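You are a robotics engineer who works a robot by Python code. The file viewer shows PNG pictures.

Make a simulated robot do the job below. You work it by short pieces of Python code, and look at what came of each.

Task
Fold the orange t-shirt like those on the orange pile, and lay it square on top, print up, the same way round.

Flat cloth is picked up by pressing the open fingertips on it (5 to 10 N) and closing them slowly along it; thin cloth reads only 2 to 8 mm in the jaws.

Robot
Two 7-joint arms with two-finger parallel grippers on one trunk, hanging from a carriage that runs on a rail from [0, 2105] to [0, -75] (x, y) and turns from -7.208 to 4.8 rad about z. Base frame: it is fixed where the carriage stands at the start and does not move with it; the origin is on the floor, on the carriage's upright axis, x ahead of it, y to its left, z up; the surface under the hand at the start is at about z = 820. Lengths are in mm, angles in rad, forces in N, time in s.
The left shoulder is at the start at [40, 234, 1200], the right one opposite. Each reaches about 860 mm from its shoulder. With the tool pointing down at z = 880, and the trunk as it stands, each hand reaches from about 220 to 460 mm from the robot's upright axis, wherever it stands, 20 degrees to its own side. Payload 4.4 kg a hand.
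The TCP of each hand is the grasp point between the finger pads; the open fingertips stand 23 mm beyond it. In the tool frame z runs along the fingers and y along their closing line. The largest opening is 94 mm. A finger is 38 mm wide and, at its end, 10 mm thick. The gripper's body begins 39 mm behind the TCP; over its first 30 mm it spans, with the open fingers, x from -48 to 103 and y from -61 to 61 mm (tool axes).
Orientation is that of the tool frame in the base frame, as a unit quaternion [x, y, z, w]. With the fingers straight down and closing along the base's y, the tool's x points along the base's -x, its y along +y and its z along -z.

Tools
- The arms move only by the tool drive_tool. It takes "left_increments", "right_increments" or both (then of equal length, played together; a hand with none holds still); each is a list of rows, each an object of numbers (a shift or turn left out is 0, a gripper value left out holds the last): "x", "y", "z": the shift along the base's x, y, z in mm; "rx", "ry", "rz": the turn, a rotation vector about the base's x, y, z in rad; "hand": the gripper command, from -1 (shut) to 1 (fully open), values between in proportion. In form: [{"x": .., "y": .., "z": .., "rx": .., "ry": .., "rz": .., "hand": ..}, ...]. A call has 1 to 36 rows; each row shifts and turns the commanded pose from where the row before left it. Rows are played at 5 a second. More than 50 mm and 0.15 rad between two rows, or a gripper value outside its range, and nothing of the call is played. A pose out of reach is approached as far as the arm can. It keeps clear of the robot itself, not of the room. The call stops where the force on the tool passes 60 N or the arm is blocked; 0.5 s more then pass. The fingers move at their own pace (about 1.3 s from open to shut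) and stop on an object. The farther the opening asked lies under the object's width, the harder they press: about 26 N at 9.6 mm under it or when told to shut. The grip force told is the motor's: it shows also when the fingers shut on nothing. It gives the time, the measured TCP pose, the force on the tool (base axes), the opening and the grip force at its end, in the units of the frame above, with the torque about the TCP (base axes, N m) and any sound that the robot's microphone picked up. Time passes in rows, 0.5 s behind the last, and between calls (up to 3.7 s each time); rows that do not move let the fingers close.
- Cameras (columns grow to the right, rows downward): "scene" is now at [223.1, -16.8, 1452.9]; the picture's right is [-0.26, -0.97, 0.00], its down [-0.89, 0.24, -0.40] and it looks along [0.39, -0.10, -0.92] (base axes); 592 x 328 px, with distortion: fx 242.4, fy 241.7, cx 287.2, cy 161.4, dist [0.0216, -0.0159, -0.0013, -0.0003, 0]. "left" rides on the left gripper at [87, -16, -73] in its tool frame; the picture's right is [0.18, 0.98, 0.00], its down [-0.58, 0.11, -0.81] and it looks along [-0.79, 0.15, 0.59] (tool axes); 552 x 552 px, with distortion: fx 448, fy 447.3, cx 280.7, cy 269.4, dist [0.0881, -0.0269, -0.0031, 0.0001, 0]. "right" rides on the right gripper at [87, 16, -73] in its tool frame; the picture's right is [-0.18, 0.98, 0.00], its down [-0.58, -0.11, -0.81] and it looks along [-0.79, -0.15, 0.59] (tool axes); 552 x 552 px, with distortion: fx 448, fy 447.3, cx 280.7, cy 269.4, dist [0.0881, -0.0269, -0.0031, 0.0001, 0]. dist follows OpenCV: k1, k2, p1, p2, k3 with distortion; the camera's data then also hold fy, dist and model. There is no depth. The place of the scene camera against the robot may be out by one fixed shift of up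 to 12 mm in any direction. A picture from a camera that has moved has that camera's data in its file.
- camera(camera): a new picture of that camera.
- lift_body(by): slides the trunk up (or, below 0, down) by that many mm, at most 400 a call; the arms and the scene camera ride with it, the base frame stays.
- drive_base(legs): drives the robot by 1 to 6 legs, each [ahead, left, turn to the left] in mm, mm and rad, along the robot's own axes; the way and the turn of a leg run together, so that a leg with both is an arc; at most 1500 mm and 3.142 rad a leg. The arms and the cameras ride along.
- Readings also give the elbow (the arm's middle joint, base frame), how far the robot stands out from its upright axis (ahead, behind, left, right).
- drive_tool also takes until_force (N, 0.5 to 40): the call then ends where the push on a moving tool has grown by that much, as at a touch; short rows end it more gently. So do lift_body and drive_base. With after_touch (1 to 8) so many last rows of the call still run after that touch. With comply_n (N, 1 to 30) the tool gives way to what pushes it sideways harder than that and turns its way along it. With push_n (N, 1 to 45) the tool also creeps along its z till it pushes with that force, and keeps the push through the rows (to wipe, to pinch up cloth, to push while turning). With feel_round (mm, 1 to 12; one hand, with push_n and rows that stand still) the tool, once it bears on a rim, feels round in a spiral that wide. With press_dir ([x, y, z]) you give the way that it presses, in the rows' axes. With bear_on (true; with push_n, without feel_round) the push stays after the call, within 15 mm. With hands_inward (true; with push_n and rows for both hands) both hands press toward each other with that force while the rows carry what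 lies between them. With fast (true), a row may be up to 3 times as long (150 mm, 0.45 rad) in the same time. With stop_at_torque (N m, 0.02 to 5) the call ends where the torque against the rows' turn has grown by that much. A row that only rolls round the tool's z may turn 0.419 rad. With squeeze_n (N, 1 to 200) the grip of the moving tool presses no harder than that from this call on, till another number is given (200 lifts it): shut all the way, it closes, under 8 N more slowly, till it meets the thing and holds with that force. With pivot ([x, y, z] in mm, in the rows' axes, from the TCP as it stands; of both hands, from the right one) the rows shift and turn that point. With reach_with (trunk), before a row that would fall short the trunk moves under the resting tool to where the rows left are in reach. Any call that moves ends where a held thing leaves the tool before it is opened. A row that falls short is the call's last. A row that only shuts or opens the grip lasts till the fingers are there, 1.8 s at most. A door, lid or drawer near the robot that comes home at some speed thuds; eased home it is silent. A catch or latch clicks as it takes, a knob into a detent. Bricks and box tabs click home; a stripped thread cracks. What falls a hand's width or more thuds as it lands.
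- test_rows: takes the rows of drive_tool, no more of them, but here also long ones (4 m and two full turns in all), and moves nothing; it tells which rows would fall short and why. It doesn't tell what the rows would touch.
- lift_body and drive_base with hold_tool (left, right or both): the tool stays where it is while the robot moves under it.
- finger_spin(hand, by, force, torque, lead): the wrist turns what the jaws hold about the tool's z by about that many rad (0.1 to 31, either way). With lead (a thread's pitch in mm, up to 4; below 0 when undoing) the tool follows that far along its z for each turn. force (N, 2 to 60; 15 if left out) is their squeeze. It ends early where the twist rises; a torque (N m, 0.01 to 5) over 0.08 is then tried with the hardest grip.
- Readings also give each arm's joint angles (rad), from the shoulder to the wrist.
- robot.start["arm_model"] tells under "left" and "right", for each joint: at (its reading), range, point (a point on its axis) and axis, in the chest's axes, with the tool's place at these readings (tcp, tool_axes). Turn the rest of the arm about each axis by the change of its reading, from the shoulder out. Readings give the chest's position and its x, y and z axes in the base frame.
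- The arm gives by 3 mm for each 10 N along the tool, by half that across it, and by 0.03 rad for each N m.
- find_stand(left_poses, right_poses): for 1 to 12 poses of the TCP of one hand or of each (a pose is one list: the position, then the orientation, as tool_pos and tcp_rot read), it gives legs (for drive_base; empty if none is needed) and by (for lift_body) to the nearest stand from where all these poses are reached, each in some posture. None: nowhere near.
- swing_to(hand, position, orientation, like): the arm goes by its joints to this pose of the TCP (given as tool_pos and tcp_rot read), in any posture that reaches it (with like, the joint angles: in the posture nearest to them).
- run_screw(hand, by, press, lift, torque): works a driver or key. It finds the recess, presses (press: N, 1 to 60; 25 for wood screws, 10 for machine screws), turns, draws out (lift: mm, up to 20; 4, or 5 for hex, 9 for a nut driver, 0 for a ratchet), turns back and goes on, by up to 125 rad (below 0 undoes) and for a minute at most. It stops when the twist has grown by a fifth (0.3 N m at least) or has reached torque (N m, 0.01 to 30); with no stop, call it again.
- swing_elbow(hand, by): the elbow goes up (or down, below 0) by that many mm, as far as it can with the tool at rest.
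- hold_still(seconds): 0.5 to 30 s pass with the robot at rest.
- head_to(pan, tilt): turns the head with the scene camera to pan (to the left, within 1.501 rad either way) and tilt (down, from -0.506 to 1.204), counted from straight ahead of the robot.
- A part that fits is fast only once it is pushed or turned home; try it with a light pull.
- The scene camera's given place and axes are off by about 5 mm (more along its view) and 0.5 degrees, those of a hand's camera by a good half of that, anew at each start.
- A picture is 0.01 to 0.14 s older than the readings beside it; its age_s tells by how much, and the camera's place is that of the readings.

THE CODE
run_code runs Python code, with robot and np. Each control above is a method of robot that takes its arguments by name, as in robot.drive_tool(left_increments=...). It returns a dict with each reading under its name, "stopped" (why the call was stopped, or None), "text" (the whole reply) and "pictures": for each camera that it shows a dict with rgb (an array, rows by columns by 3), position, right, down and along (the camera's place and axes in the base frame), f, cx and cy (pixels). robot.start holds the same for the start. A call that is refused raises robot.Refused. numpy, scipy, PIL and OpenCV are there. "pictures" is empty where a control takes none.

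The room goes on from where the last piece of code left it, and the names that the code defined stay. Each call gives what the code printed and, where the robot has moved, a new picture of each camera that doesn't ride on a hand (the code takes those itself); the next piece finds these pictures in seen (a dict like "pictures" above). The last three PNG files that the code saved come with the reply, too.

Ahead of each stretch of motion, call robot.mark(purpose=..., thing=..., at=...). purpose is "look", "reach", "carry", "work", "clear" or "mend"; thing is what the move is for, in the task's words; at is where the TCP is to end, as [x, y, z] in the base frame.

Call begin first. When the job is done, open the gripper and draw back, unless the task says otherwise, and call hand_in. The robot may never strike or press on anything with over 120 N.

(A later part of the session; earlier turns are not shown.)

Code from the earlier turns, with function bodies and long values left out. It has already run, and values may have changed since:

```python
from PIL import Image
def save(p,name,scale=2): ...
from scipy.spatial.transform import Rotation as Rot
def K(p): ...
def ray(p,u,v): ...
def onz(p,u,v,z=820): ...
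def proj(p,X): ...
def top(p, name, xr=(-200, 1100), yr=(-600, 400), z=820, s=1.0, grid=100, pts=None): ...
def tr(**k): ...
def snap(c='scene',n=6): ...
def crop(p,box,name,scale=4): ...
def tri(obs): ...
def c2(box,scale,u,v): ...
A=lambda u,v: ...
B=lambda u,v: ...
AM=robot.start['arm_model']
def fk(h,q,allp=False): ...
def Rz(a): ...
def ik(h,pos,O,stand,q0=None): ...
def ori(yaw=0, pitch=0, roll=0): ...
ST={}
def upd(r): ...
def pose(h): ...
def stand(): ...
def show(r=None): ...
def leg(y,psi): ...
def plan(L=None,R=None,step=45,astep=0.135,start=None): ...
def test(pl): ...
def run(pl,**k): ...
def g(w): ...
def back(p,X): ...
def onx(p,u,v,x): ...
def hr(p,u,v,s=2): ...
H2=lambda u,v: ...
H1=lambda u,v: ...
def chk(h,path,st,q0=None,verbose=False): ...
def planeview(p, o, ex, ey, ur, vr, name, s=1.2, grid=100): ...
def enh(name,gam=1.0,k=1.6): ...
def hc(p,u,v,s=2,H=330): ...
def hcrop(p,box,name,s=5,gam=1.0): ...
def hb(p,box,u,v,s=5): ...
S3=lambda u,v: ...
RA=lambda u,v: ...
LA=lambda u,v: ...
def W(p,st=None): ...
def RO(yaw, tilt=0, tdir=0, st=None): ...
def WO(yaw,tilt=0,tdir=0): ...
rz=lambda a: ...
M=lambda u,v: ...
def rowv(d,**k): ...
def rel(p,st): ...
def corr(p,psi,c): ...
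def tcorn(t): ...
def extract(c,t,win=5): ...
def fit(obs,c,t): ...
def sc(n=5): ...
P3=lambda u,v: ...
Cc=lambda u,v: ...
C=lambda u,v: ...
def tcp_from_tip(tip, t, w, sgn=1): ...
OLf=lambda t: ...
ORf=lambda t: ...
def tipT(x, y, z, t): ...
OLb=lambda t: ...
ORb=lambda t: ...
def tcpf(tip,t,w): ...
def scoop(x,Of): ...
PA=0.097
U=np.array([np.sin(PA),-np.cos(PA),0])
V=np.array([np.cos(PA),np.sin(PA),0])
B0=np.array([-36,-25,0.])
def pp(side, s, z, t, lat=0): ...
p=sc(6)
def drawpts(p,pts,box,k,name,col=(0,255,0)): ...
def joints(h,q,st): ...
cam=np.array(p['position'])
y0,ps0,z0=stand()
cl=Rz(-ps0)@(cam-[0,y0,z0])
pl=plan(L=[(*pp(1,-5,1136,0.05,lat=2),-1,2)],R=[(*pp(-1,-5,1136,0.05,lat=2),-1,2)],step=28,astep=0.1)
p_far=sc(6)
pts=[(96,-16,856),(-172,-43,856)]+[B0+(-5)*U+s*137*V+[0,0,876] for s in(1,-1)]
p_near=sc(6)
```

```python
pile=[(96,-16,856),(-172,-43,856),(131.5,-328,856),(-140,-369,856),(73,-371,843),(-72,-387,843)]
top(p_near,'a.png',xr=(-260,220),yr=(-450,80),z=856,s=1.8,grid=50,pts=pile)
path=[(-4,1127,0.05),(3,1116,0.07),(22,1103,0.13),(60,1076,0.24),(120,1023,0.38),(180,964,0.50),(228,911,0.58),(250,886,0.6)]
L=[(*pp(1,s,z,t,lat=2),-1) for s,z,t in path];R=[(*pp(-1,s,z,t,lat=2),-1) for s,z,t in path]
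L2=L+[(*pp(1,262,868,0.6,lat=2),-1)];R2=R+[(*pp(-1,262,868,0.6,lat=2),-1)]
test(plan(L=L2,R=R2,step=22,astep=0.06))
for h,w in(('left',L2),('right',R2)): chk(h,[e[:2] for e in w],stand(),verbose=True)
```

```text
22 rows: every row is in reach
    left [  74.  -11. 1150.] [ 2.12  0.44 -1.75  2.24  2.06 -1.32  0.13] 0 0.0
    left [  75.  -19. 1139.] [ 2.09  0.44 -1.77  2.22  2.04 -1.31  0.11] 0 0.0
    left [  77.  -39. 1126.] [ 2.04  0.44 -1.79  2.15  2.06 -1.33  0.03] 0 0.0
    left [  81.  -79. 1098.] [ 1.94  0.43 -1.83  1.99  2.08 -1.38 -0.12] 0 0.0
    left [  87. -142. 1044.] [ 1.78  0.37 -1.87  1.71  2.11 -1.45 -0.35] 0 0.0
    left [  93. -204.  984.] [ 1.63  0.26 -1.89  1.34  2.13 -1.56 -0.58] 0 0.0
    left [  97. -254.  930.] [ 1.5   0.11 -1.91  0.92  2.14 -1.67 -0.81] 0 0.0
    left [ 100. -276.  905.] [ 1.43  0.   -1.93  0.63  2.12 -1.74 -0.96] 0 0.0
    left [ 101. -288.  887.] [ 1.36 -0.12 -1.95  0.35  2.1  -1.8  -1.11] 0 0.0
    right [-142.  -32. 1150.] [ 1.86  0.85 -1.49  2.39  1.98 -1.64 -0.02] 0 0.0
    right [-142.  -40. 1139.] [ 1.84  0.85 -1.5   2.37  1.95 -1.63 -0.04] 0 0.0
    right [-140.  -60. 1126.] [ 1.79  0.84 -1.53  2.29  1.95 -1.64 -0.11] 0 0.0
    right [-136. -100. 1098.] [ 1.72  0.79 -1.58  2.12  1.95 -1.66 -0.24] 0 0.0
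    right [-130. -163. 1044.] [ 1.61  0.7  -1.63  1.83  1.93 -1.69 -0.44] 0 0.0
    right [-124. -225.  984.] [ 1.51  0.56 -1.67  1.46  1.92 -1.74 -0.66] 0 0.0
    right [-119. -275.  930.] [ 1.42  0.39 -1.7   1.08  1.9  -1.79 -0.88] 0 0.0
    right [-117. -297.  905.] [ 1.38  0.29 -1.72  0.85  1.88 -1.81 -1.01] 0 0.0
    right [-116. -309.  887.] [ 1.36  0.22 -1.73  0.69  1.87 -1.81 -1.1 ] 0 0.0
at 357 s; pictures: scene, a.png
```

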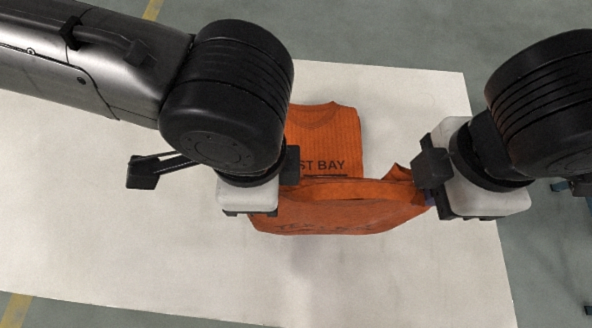

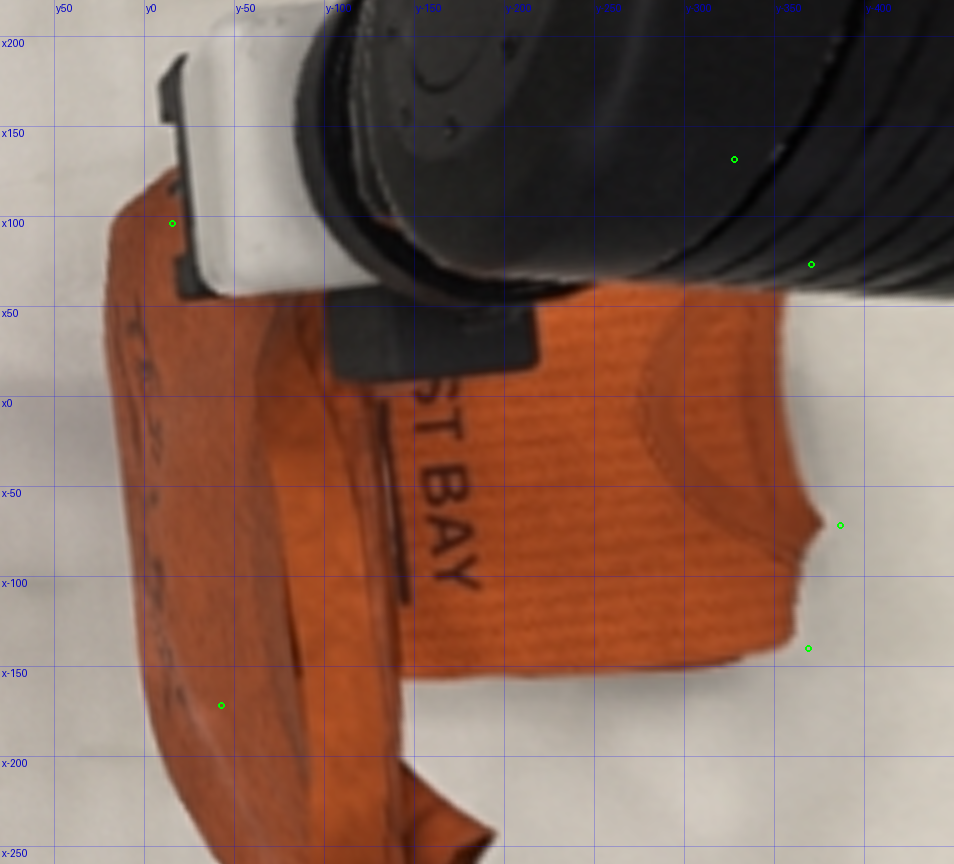

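```python
r=run(plan(L=L[:7],R=R[:7],step=22,astep=0.06))
p=sc(6)
top(p,'a.png',xr=(-260,220),yr=(-450,80),z=865,s=1.8,grid=50,pts=pile)
pl_=snap('left',3);pr_=snap('right',3)
Image.fromarray(np.hstack([pl_['rgb'][::-1,::-1],pr_['rgb'][::-1,::-1]])).save('b.png')
```

```text
t 361.0 stopped None stand [ 304.9    -1.48 1200.  ]
  left [97.1, -253.8, 930.5] [0.957, 0.046, -0.014, -0.285] F [0.0, 3.0, 0.1] w 9.7 gf 21.2 q [1.494, 0.115, -1.897, 0.92, 2.124, -1.677, -0.813]
  right [-118.3, -274.5, 929.6] [-0.046, 0.956, 0.288, -0.013] F [1.0, 0.4, 0.4] w 8.6 gf 24.1 q [1.412, 0.391, -1.689, 1.073, 1.895, -1.798, -0.881]
  > left joints allow a turn about the tool's z of: [2.269, -4.014]
  > right joints allow a turn about the tool's z of: [4.189, -2.094]
at 361 s; pictures: scene, a.png, b.png
```

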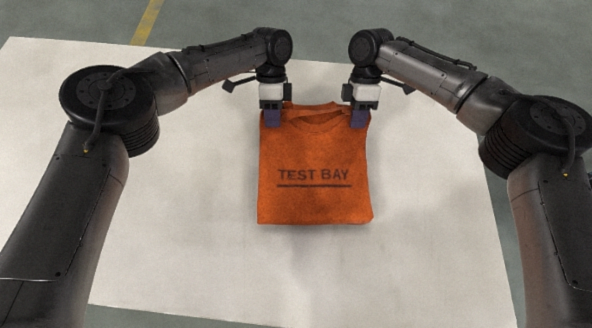

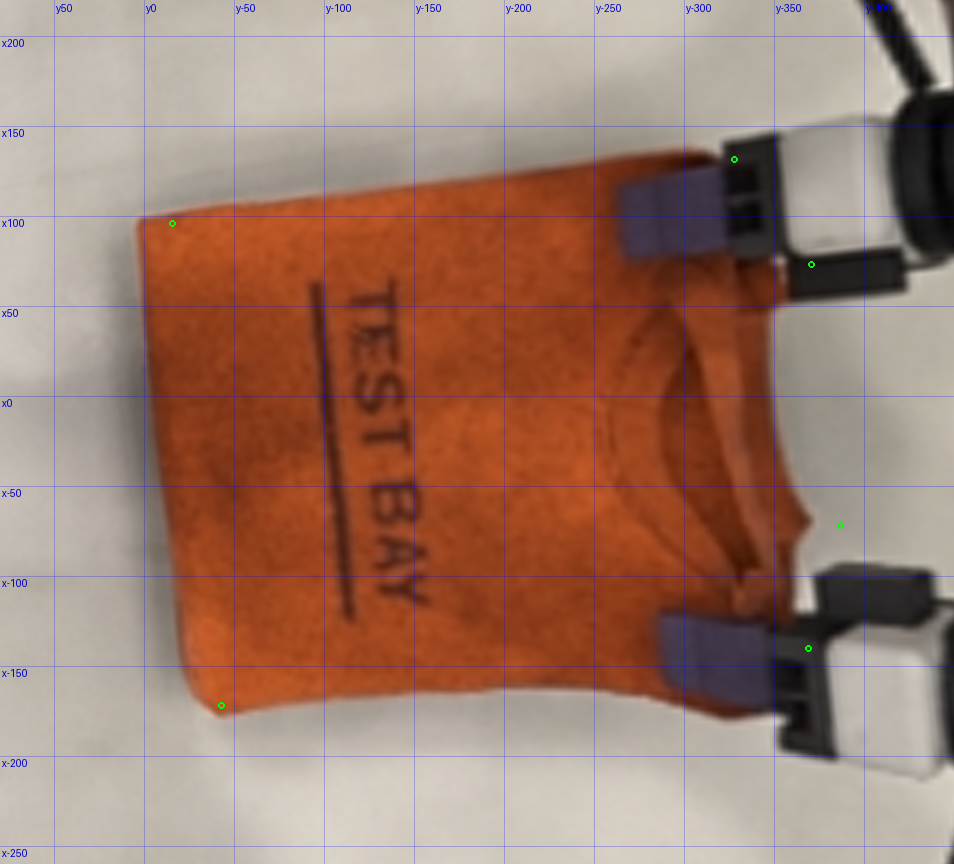

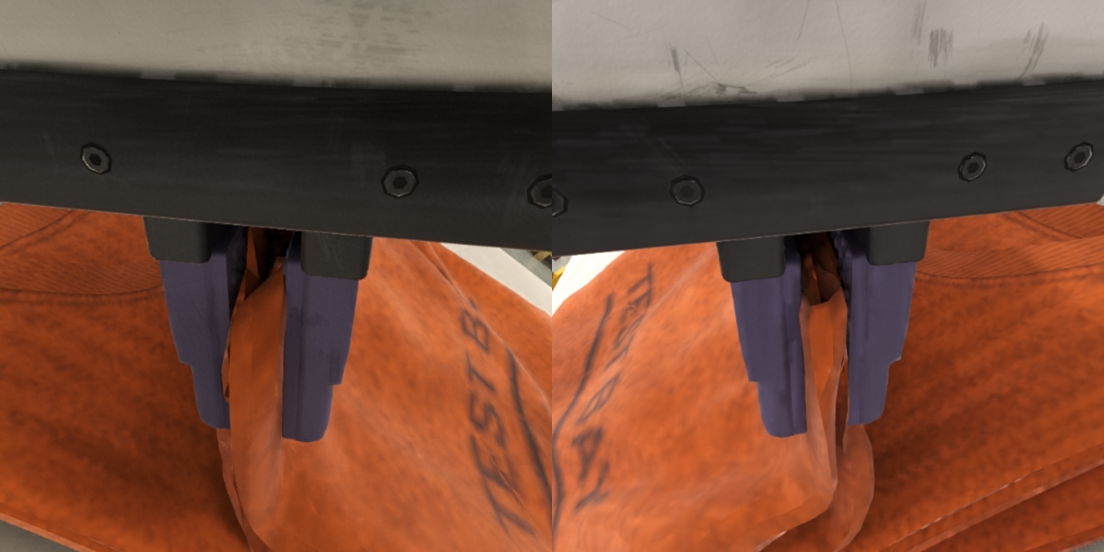

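```python
p_a=p
path=[(248,910,0.6),(258,898,0.6)]
L=[(*pp(1,s,z,t,lat=2),-1) for s,z,t in path];R=[(*pp(-1,s,z,t,lat=2),-1) for s,z,t in path]
pl=plan(L=L,R=R,step=8,astep=0.06)
if test(pl): r=run(pl)
p=sc(6)
top(p,'a.png',xr=(-260,220),yr=(-450,80),z=865,s=1.8,grid=50,pts=pile)
pl_=snap('left',3);pr_=snap('right',3)
Image.fromarray(np.hstack([pl_['rgb'][::-1,::-1],pr_['rgb'][::-1,::-1]])).save('b.png')
```

```text
5 rows: every row is in reach
t 363.1 stopped None stand [ 305.     -1.48 1199.9 ]
  left [100.9, -283.9, 916.6] [0.954, 0.047, -0.014, -0.296] F [-0.8, 1.9, -0.1] w 9.7 gf 20.5 q [1.429, -0.023, -1.895, 0.565, 2.098, -1.787, -0.991]
  right [-116.7, -305.2, 917.5] [-0.045, 0.955, 0.293, -0.013] F [0.7, 0.2, -0.1] w 8.6 gf 24.3 q [1.389, 0.278, -1.689, 0.812, 1.866, -1.841, -1.026]
  > left joints allow a turn about the tool's z of: [1.92, -4.014]
  > right joints allow a turn about the tool's z of: [4.189, -1.92]
at 363 s; pictures: scene, a.png, b.png
```

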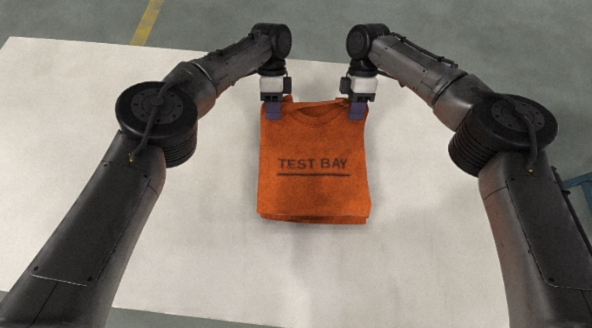

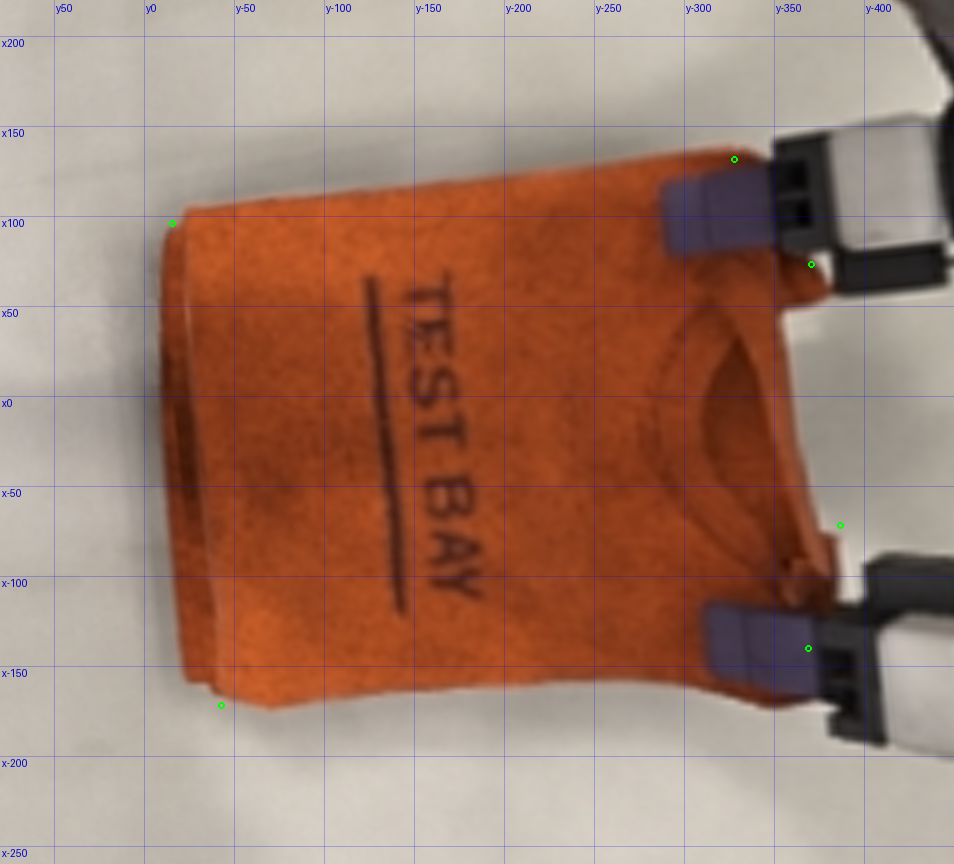

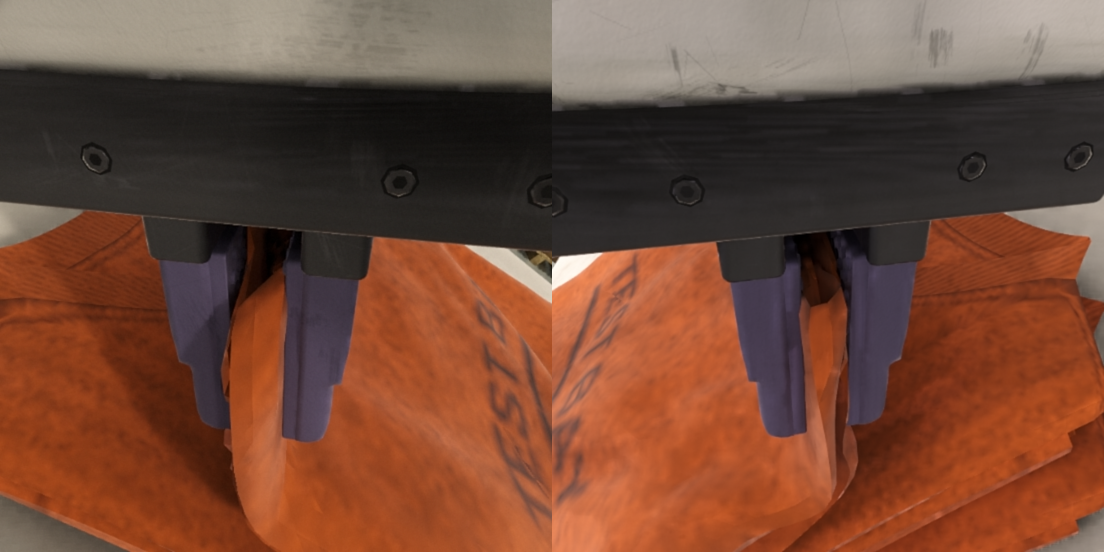

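```python
path=[(262,884,0.6),(264,873,0.6)]
L=[(*pp(1,s,z,t,lat=2),-1) for s,z,t in path];R=[(*pp(-1,s,z,t,lat=2),-1) for s,z,t in path]
pl=plan(L=L,R=R,step=10,astep=0.06)
if test(pl): r=run(pl)
p=sc(6)
top(p,'a.png',xr=(-260,220),yr=(-450,80),z=870,s=1.8,grid=50,pts=pile)
pl_=snap('left',3);pr_=snap('right',3)
Image.fromarray(np.hstack([pl_['rgb'][::-1,::-1],pr_['rgb'][::-1,::-1]])).save('b.png')
rel_path=[(265,876,0.6,30,3),(295,884,0.43,45,3),(335,894,0.22,55,3),(345,960,0.1,55,2)]
L=[(*pp(1,s,z,t,lat=2),g(w),n) for s,z,t,w,n in rel_path];R=[(*pp(-1,s,z,t,lat=2),g(w),n) for s,z,t,w,n in rel_path]
test(plan(L=L,R=R,step=30,astep=0.1))
```

```text
4 rows: every row is in reach
t 364.4 stopped None stand [ 304.2    -1.48 1200.1 ]
  left [101.7, -290.7, 894.4] [0.953, 0.046, -0.015, -0.298] F [0.2, 1.2, 3.0] w 9.9 gf 22.3 q [1.363, -0.124, -1.902, 0.325, 2.061, -1.826, -1.117]
  right [-114.6, -312.3, 893.5] [-0.05, 0.953, 0.297, -0.014] F [1.1, 0.6, 4.0] w 8.8 gf 24.3 q [1.351, 0.213, -1.695, 0.672, 1.836, -1.84, -1.114]
  > left joints allow a turn about the tool's z of: [1.92, -4.189]
  > right joints allow a turn about the tool's z of: [4.189, -1.92]
12 rows: every row is in reach
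at 364 s; pictures: scene, a.png, b.png
```

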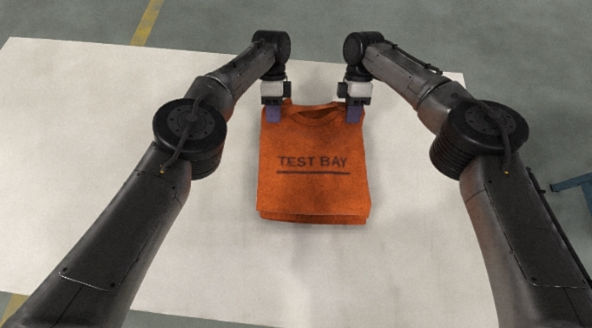

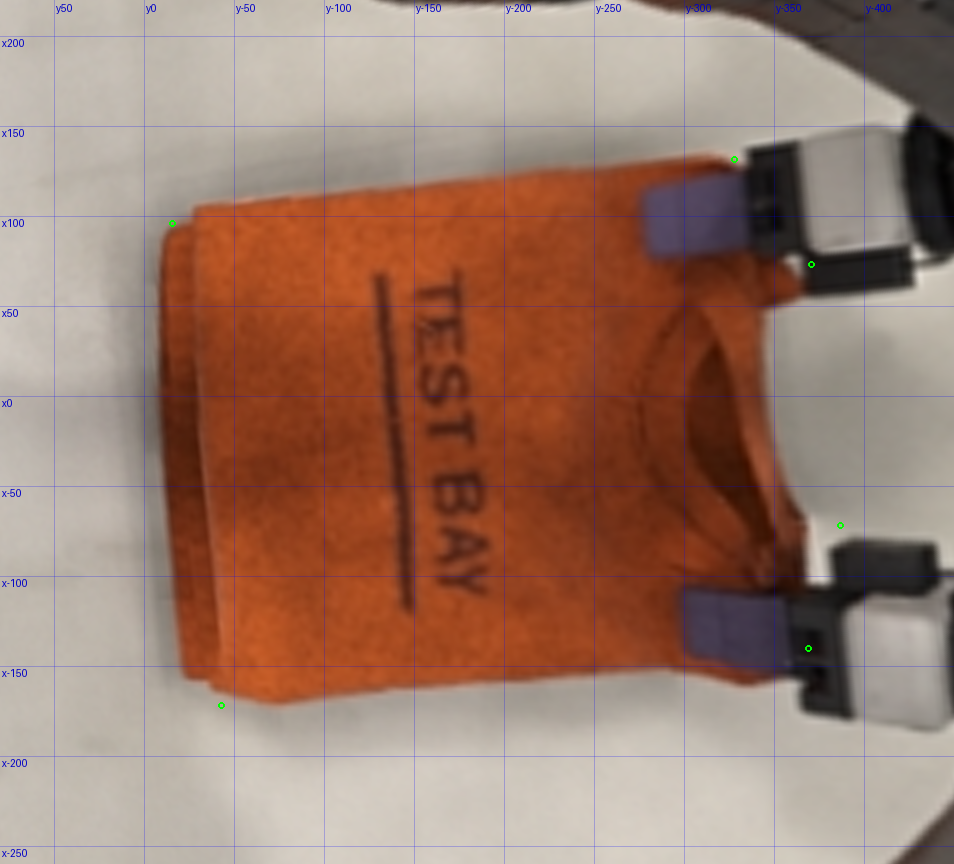

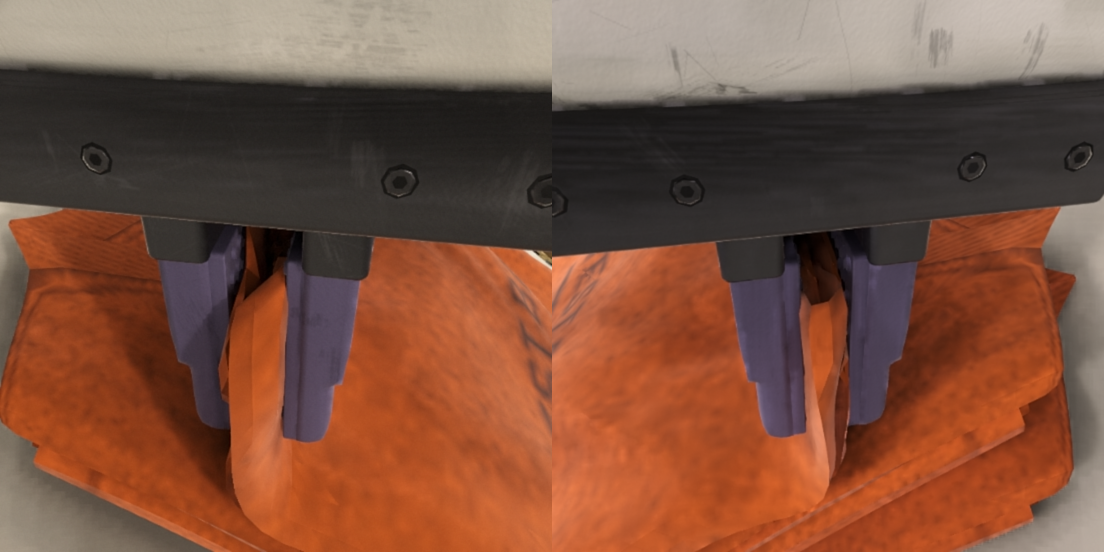

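```python
robot.mark(purpose='clear',thing='orange t-shirt',at=[float(v) for v in pp(1,345,960,0.1,lat=2)[0]])
rel_path=[(258,878,0.6,None,2),(260,881,0.6,30,4),(292,888,0.43,45,3),(335,897,0.22,55,3),(345,960,0.1,55,3)]
L=[(*pp(1,s,z,t,lat=2),g(w) if w else -1,n) for s,z,t,w,n in rel_path];R=[(*pp(-1,s,z,t,lat=2),g(w) if w else -1,n) for s,z,t,w,n in rel_path]
pl=plan(L=L,R=R,step=30,astep=0.1)
if test(pl): r=run(pl)
p=sc(6)
top(p,'a.png',xr=(-260,220),yr=(-450,80),z=872,s=1.8,grid=50,pts=pile)
pl_=snap('left',3);pr_=snap('right',3)
Image.fromarray(np.hstack([pl_['rgb'][::-1,::-1],pr_['rgb'][::-1,::-1]])).save('b.png')
```

```text
15 rows: every row is in reach
t 368.2 stopped None stand [ 304.8    -1.48 1199.9 ]
  left [107.3, -359.3, 981.0] [0.998, 0.051, -0.001, -0.045] F [-0.6, -0.4, 0.3] w 54.8 gf 0.1 q [1.623, 0.038, -1.979, 0.75, 1.967, -1.41, -0.909]
  right [-109.2, -380.4, 981.6] [-0.047, 0.998, 0.05, -0.004] F [0.6, 0.4, -0.1] w 54.8 gf 0.0 q [1.541, 0.326, -1.709, 0.927, 1.689, -1.52, -0.983]
  > left joints allow a turn about the tool's z of: [2.094, -4.014]
  > right joints allow a turn about the tool's z of: [4.014, -1.92]
at 368 s; pictures: scene, a.png, b.png
```

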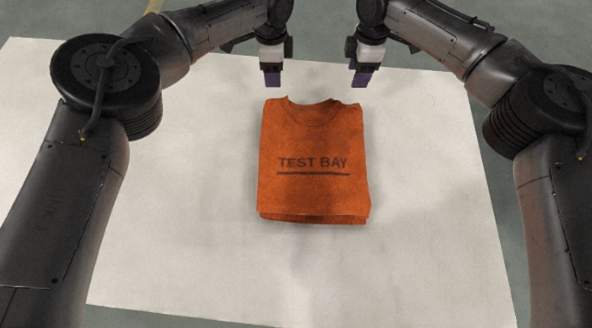

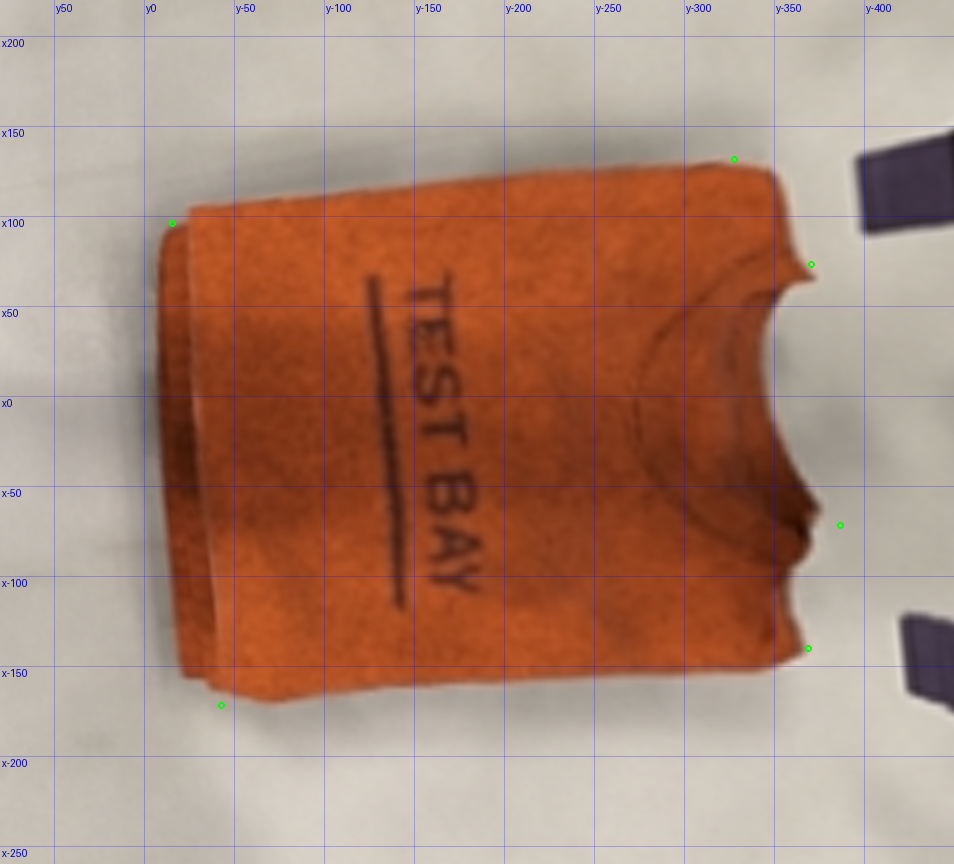

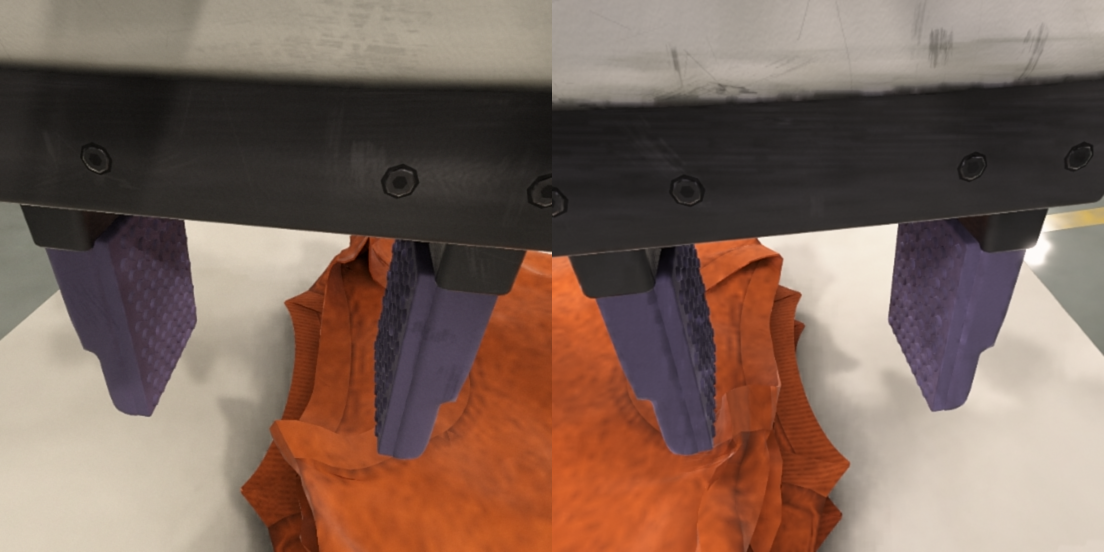

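```python
pl_=snap('left',8);pr_=snap('right',8);p=sc(10)
def big(p,box,k,name,flip=True,gam=0.8):
    im=np.asarray(p['rgb']); im=im[::-1,::-1] if flip else im
    x0,y0,x1,y1=box; a=im[y0:y1,x0:x1].astype(float)/255
    a=(np.clip(a*1.25,0,1)**gam*255).astype(np.uint8)
    Image.fromarray(a).resize(((x1-x0)*k,(y1-y0)*k),Image.BICUBIC).save(name)
big(pr_,(0,230,330,552),3,'a.png'); big(pl_,(220,220,552,552),3,'b.png'); big(p,(245,85,385,235),7,'c.png',flip=False)
```

```text
at 368 s; pictures: a.png, b.png, c.png
```

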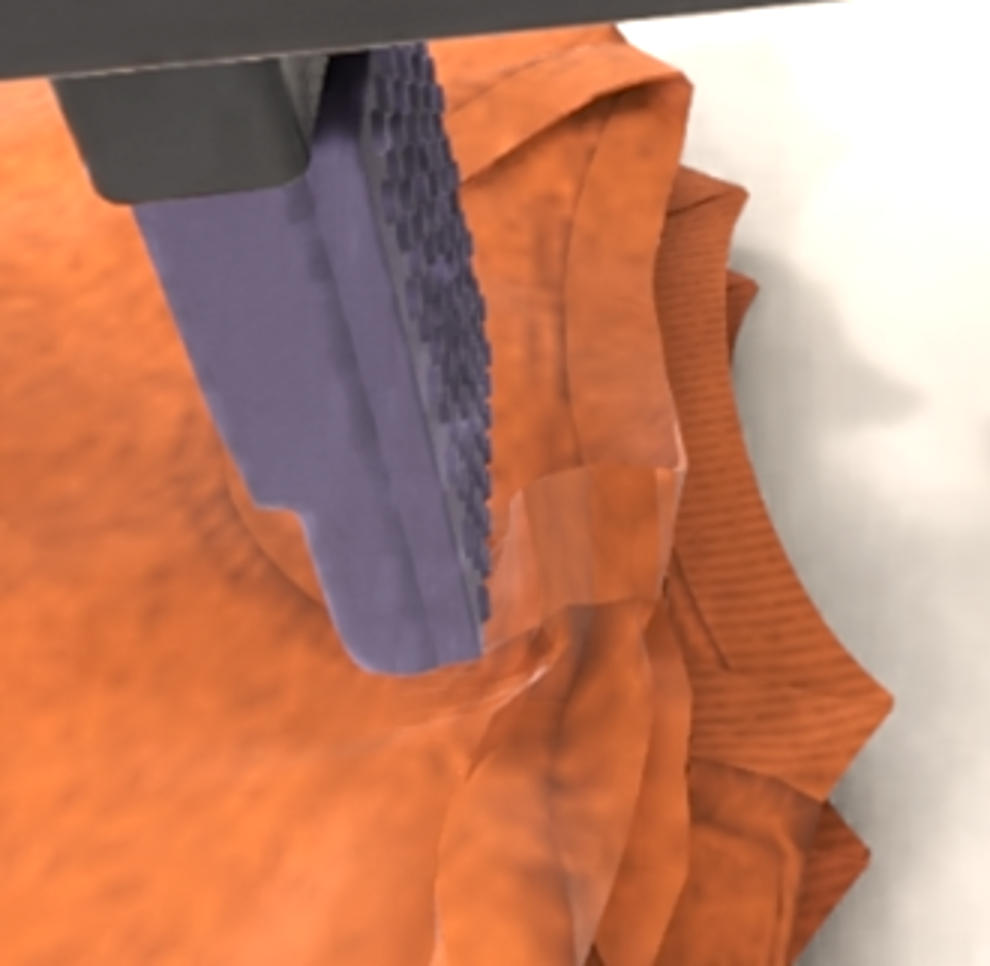

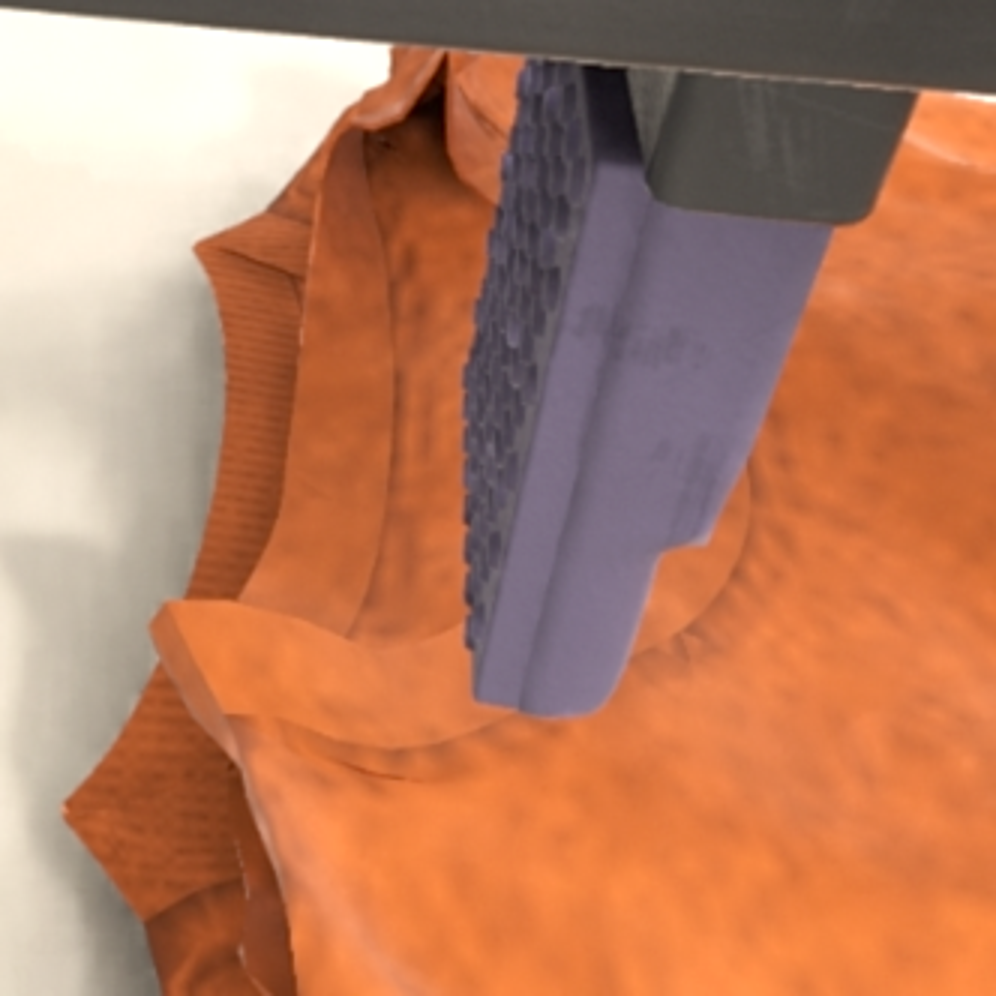

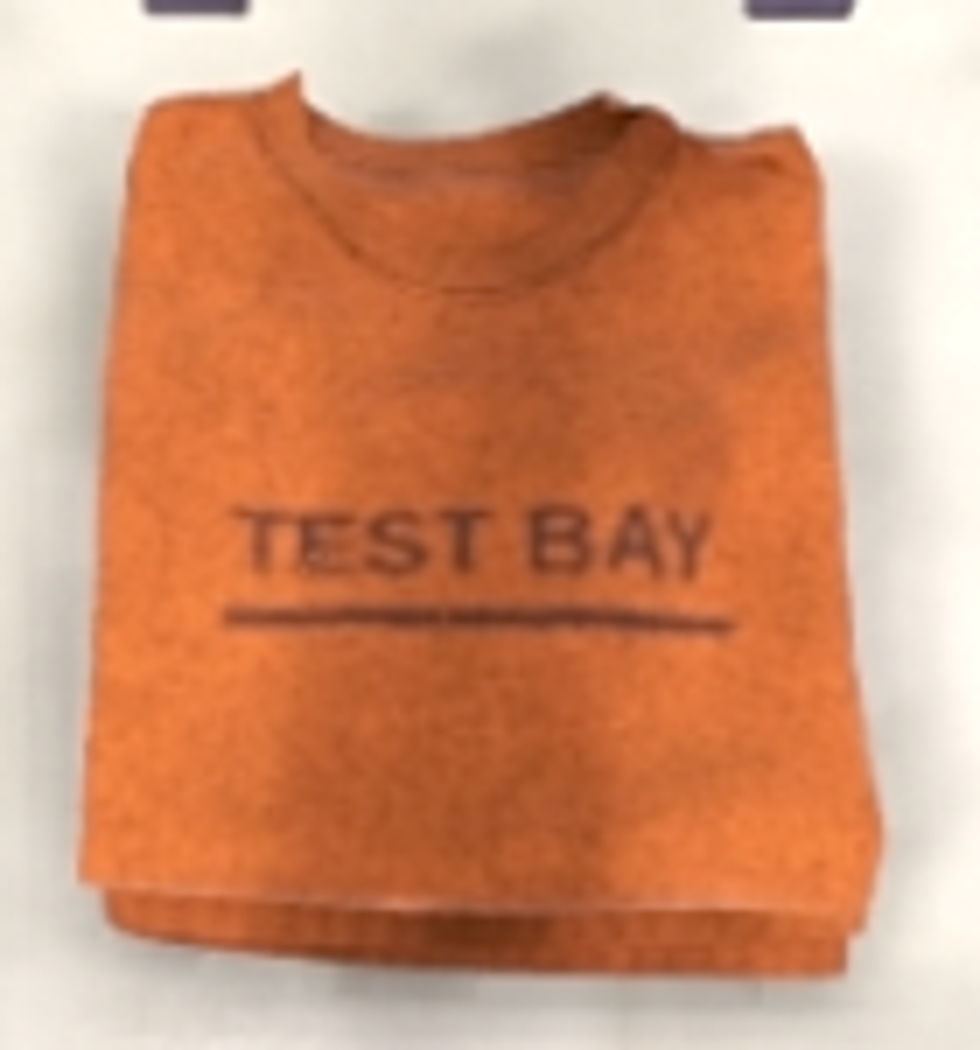

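```python
def Lp(u,v): return (pl_,551-(220+(u+.5)/3-.5),551-(220+(v+.5)/3-.5))
def Rp(u,v): return (pr_,551-(0+(u+.5)/3-.5),551-(230+(v+.5)/3-.5))
def Sp(u,v): return (p,245+(u+.5)/7-.5,85+(v+.5)/7-.5)
for n,o in dict(ourL=[Lp(160,612),Rp(690,82)],ourL3=[Lp(160,612),Rp(690,82),Sp(297,73)],pileL=[Lp(66,808),Rp(747,192)],pileR=[Lp(195,247),Rp(892,703)],ourR=[Lp(350,120),Rp(684,466)],ourR3=[Lp(350,120),Rp(684,466),Sp(605,93)],
   frontcollarR=[Lp(445,58),Rp(522,492)],neck=[Lp(750,490),Rp(228,470),Sp(480,292)],ridge=[Rp(548,668),Sp(680,140)],ridge2=[Rp(436,930),Sp(765,160)]).items():
    X,e=tri(o); print(n,X.round(1),e)
top(pr_,'a.png',xr=(-200,170),yr=(-430,-200),z=875,s=2.6,grid=50,pts=pile)
top(pl_,'b.png',xr=(-200,170),yr=(-430,-200),z=875,s=2.6,grid=50,pts=pile)
Image.fromarray(np.hstack([np.asarray(Image.open('a.png')),np.asarray(Image.open('b.png'))])).save('c.png')
```

```text
ourL [  69.2 -358.5  880.4] [array([-3.7, -0.9]), array([-2.4,  0.6])]
ourL3 [  66.7 -359.9  882. ] [array([-2.7,  6.7]), array([-4.1,  0.8]), array([-0.9,  1. ])]
pileL [  79.4 -367.3  837.2] [array([-3.8, -1. ]), array([-2.4,  0.7])]
pileR [ -67.  -384.8  837.7] [array([-2. , -0.5]), array([-2.9,  0.9])]
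ourR [ -56.6 -355.1  892.7] [array([0.9, 0.1]), array([ 1.2, -0.1])]
ourR3 [ -58.7 -355.8  893.8] [array([1.1, 3.4]), array([-0.1, -1.8]), array([-0.7,  0.6])]
frontcollarR [ -69.  -336.4  906.4] [array([-2.7,  0. ]), array([-4.2,  0.4])]
neck [ -15.2 -268.3  865.4] [array([ 6.9, 12.9]), array([-4.7,  4.9]), array([-1.3,  2.8])]
ridge [ -90.2 -337.3  895.7] [array([ 0.7, -1.1]), array([-0.1, -0.1])]
ridge2 [-122.6 -328.3  899.7] [array([ 0.9, -1.5]), array([-0.1, -0.1])]
at 368 s; pictures: a.png, b.png, c.png
```

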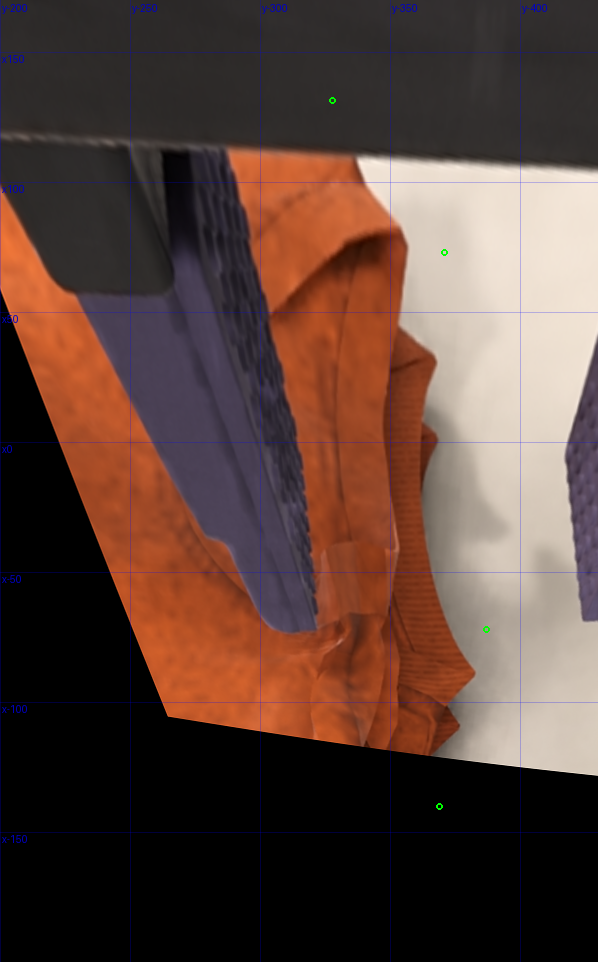

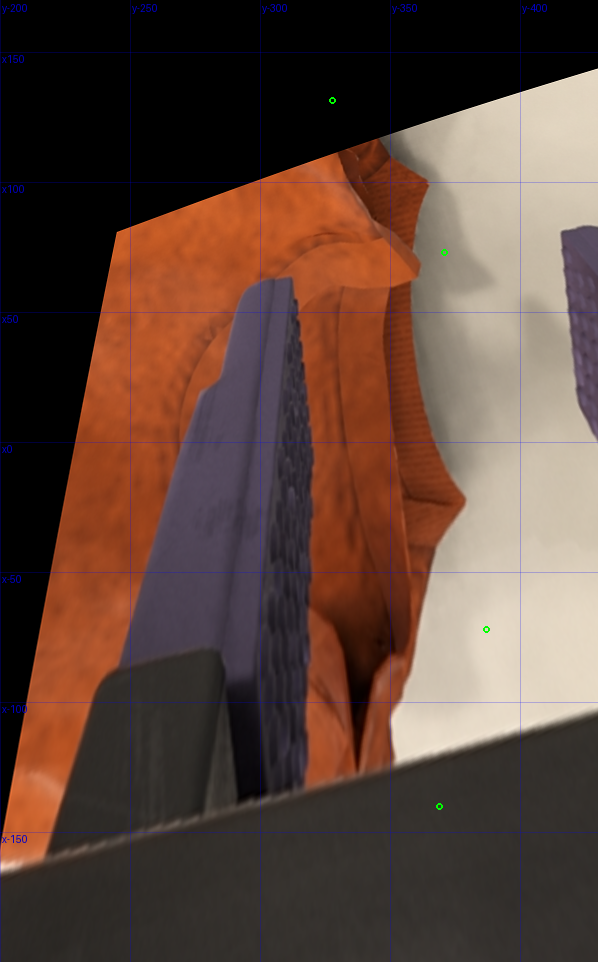

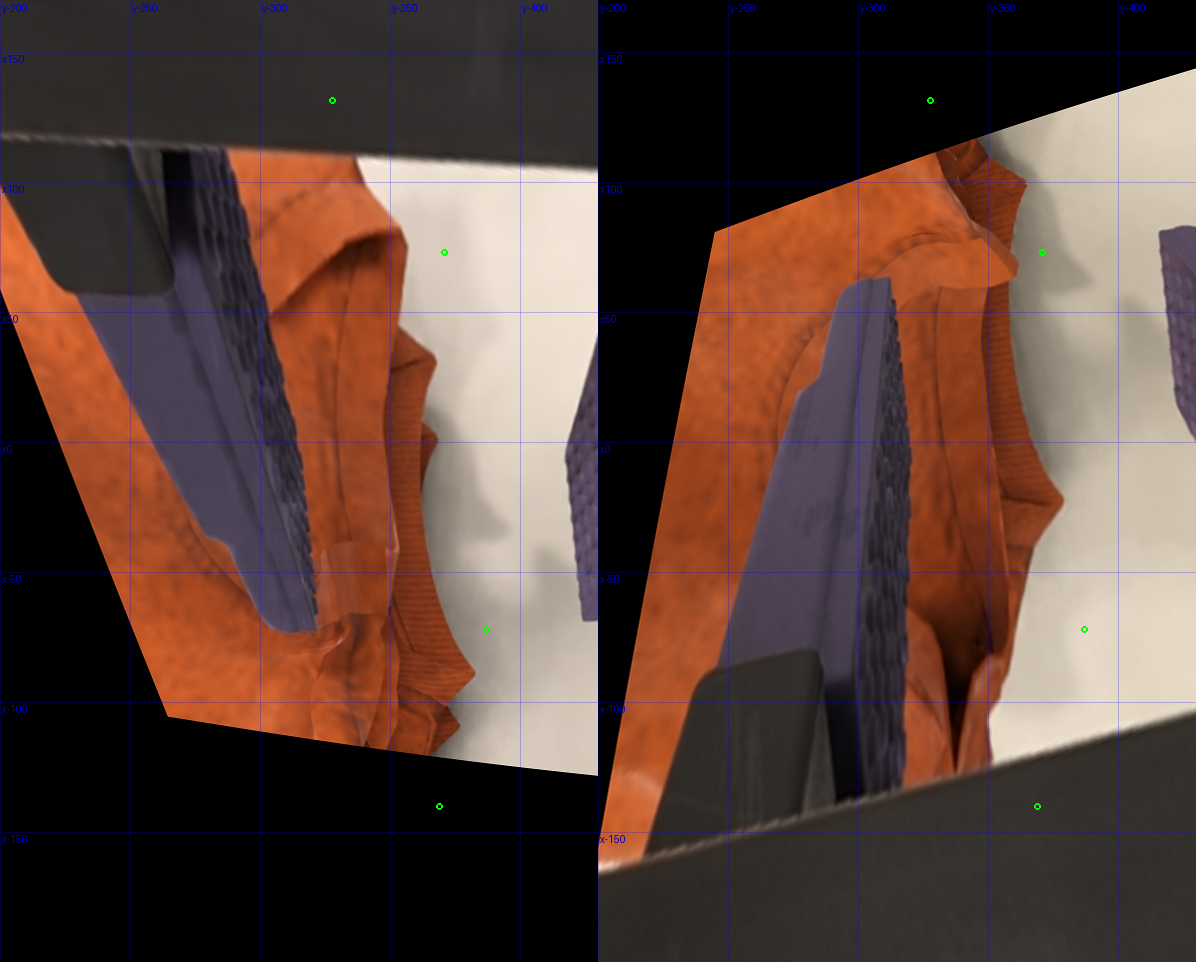

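```python
OR_=Rz(PA)@WO(0,0.1,1.57)
tip=np.array([-122,-376,922.]); tR=tip-23*OR_[:,2]
robot.mark(purpose='mend',thing='orange t-shirt, rucked right shoulder',at=[float(v) for v in tR])
lp,lO=pose('left')
pl=plan(L=[(lp+[15,5,70],None,None,4)],R=[(tR,OR_,g(55),4)],step=25)
if test(pl): r=run(pl)
pl_=snap('left',8);pr_=snap('right',8);p=sc(10)
big(pr_,(0,230,330,552),3,'a.png'); big(pl_,(220,220,552,552),3,'b.png'); big(p,(245,85,385,235),7,'c.png',flip=False)
```

```text
4 rows: every row is in reach
t 369.3 stopped None stand [ 304.8    -1.48 1199.9 ]
  left [122.1, -353.8, 1051.2] [0.998, 0.051, -0.001, -0.045] F [0.0, 1.3, 0.0] w 54.8 gf 0.0 q [1.726, 0.108, -1.92, 0.846, 1.967, -1.503, -0.878]
  right [-122.3, -378.7, 944.4] [-0.047, 0.998, 0.05, -0.004] F [0.1, -0.2, 1.9] w 54.8 gf 0.0 q [1.484, 0.344, -1.709, 0.922, 1.66, -1.473, -1.002]
  > left joints allow a turn about the tool's z of: [2.094, -4.014]
  > right joints allow a turn about the tool's z of: [4.014, -1.92]
at 369 s; pictures: scene, a.png, b.png, c.png
```

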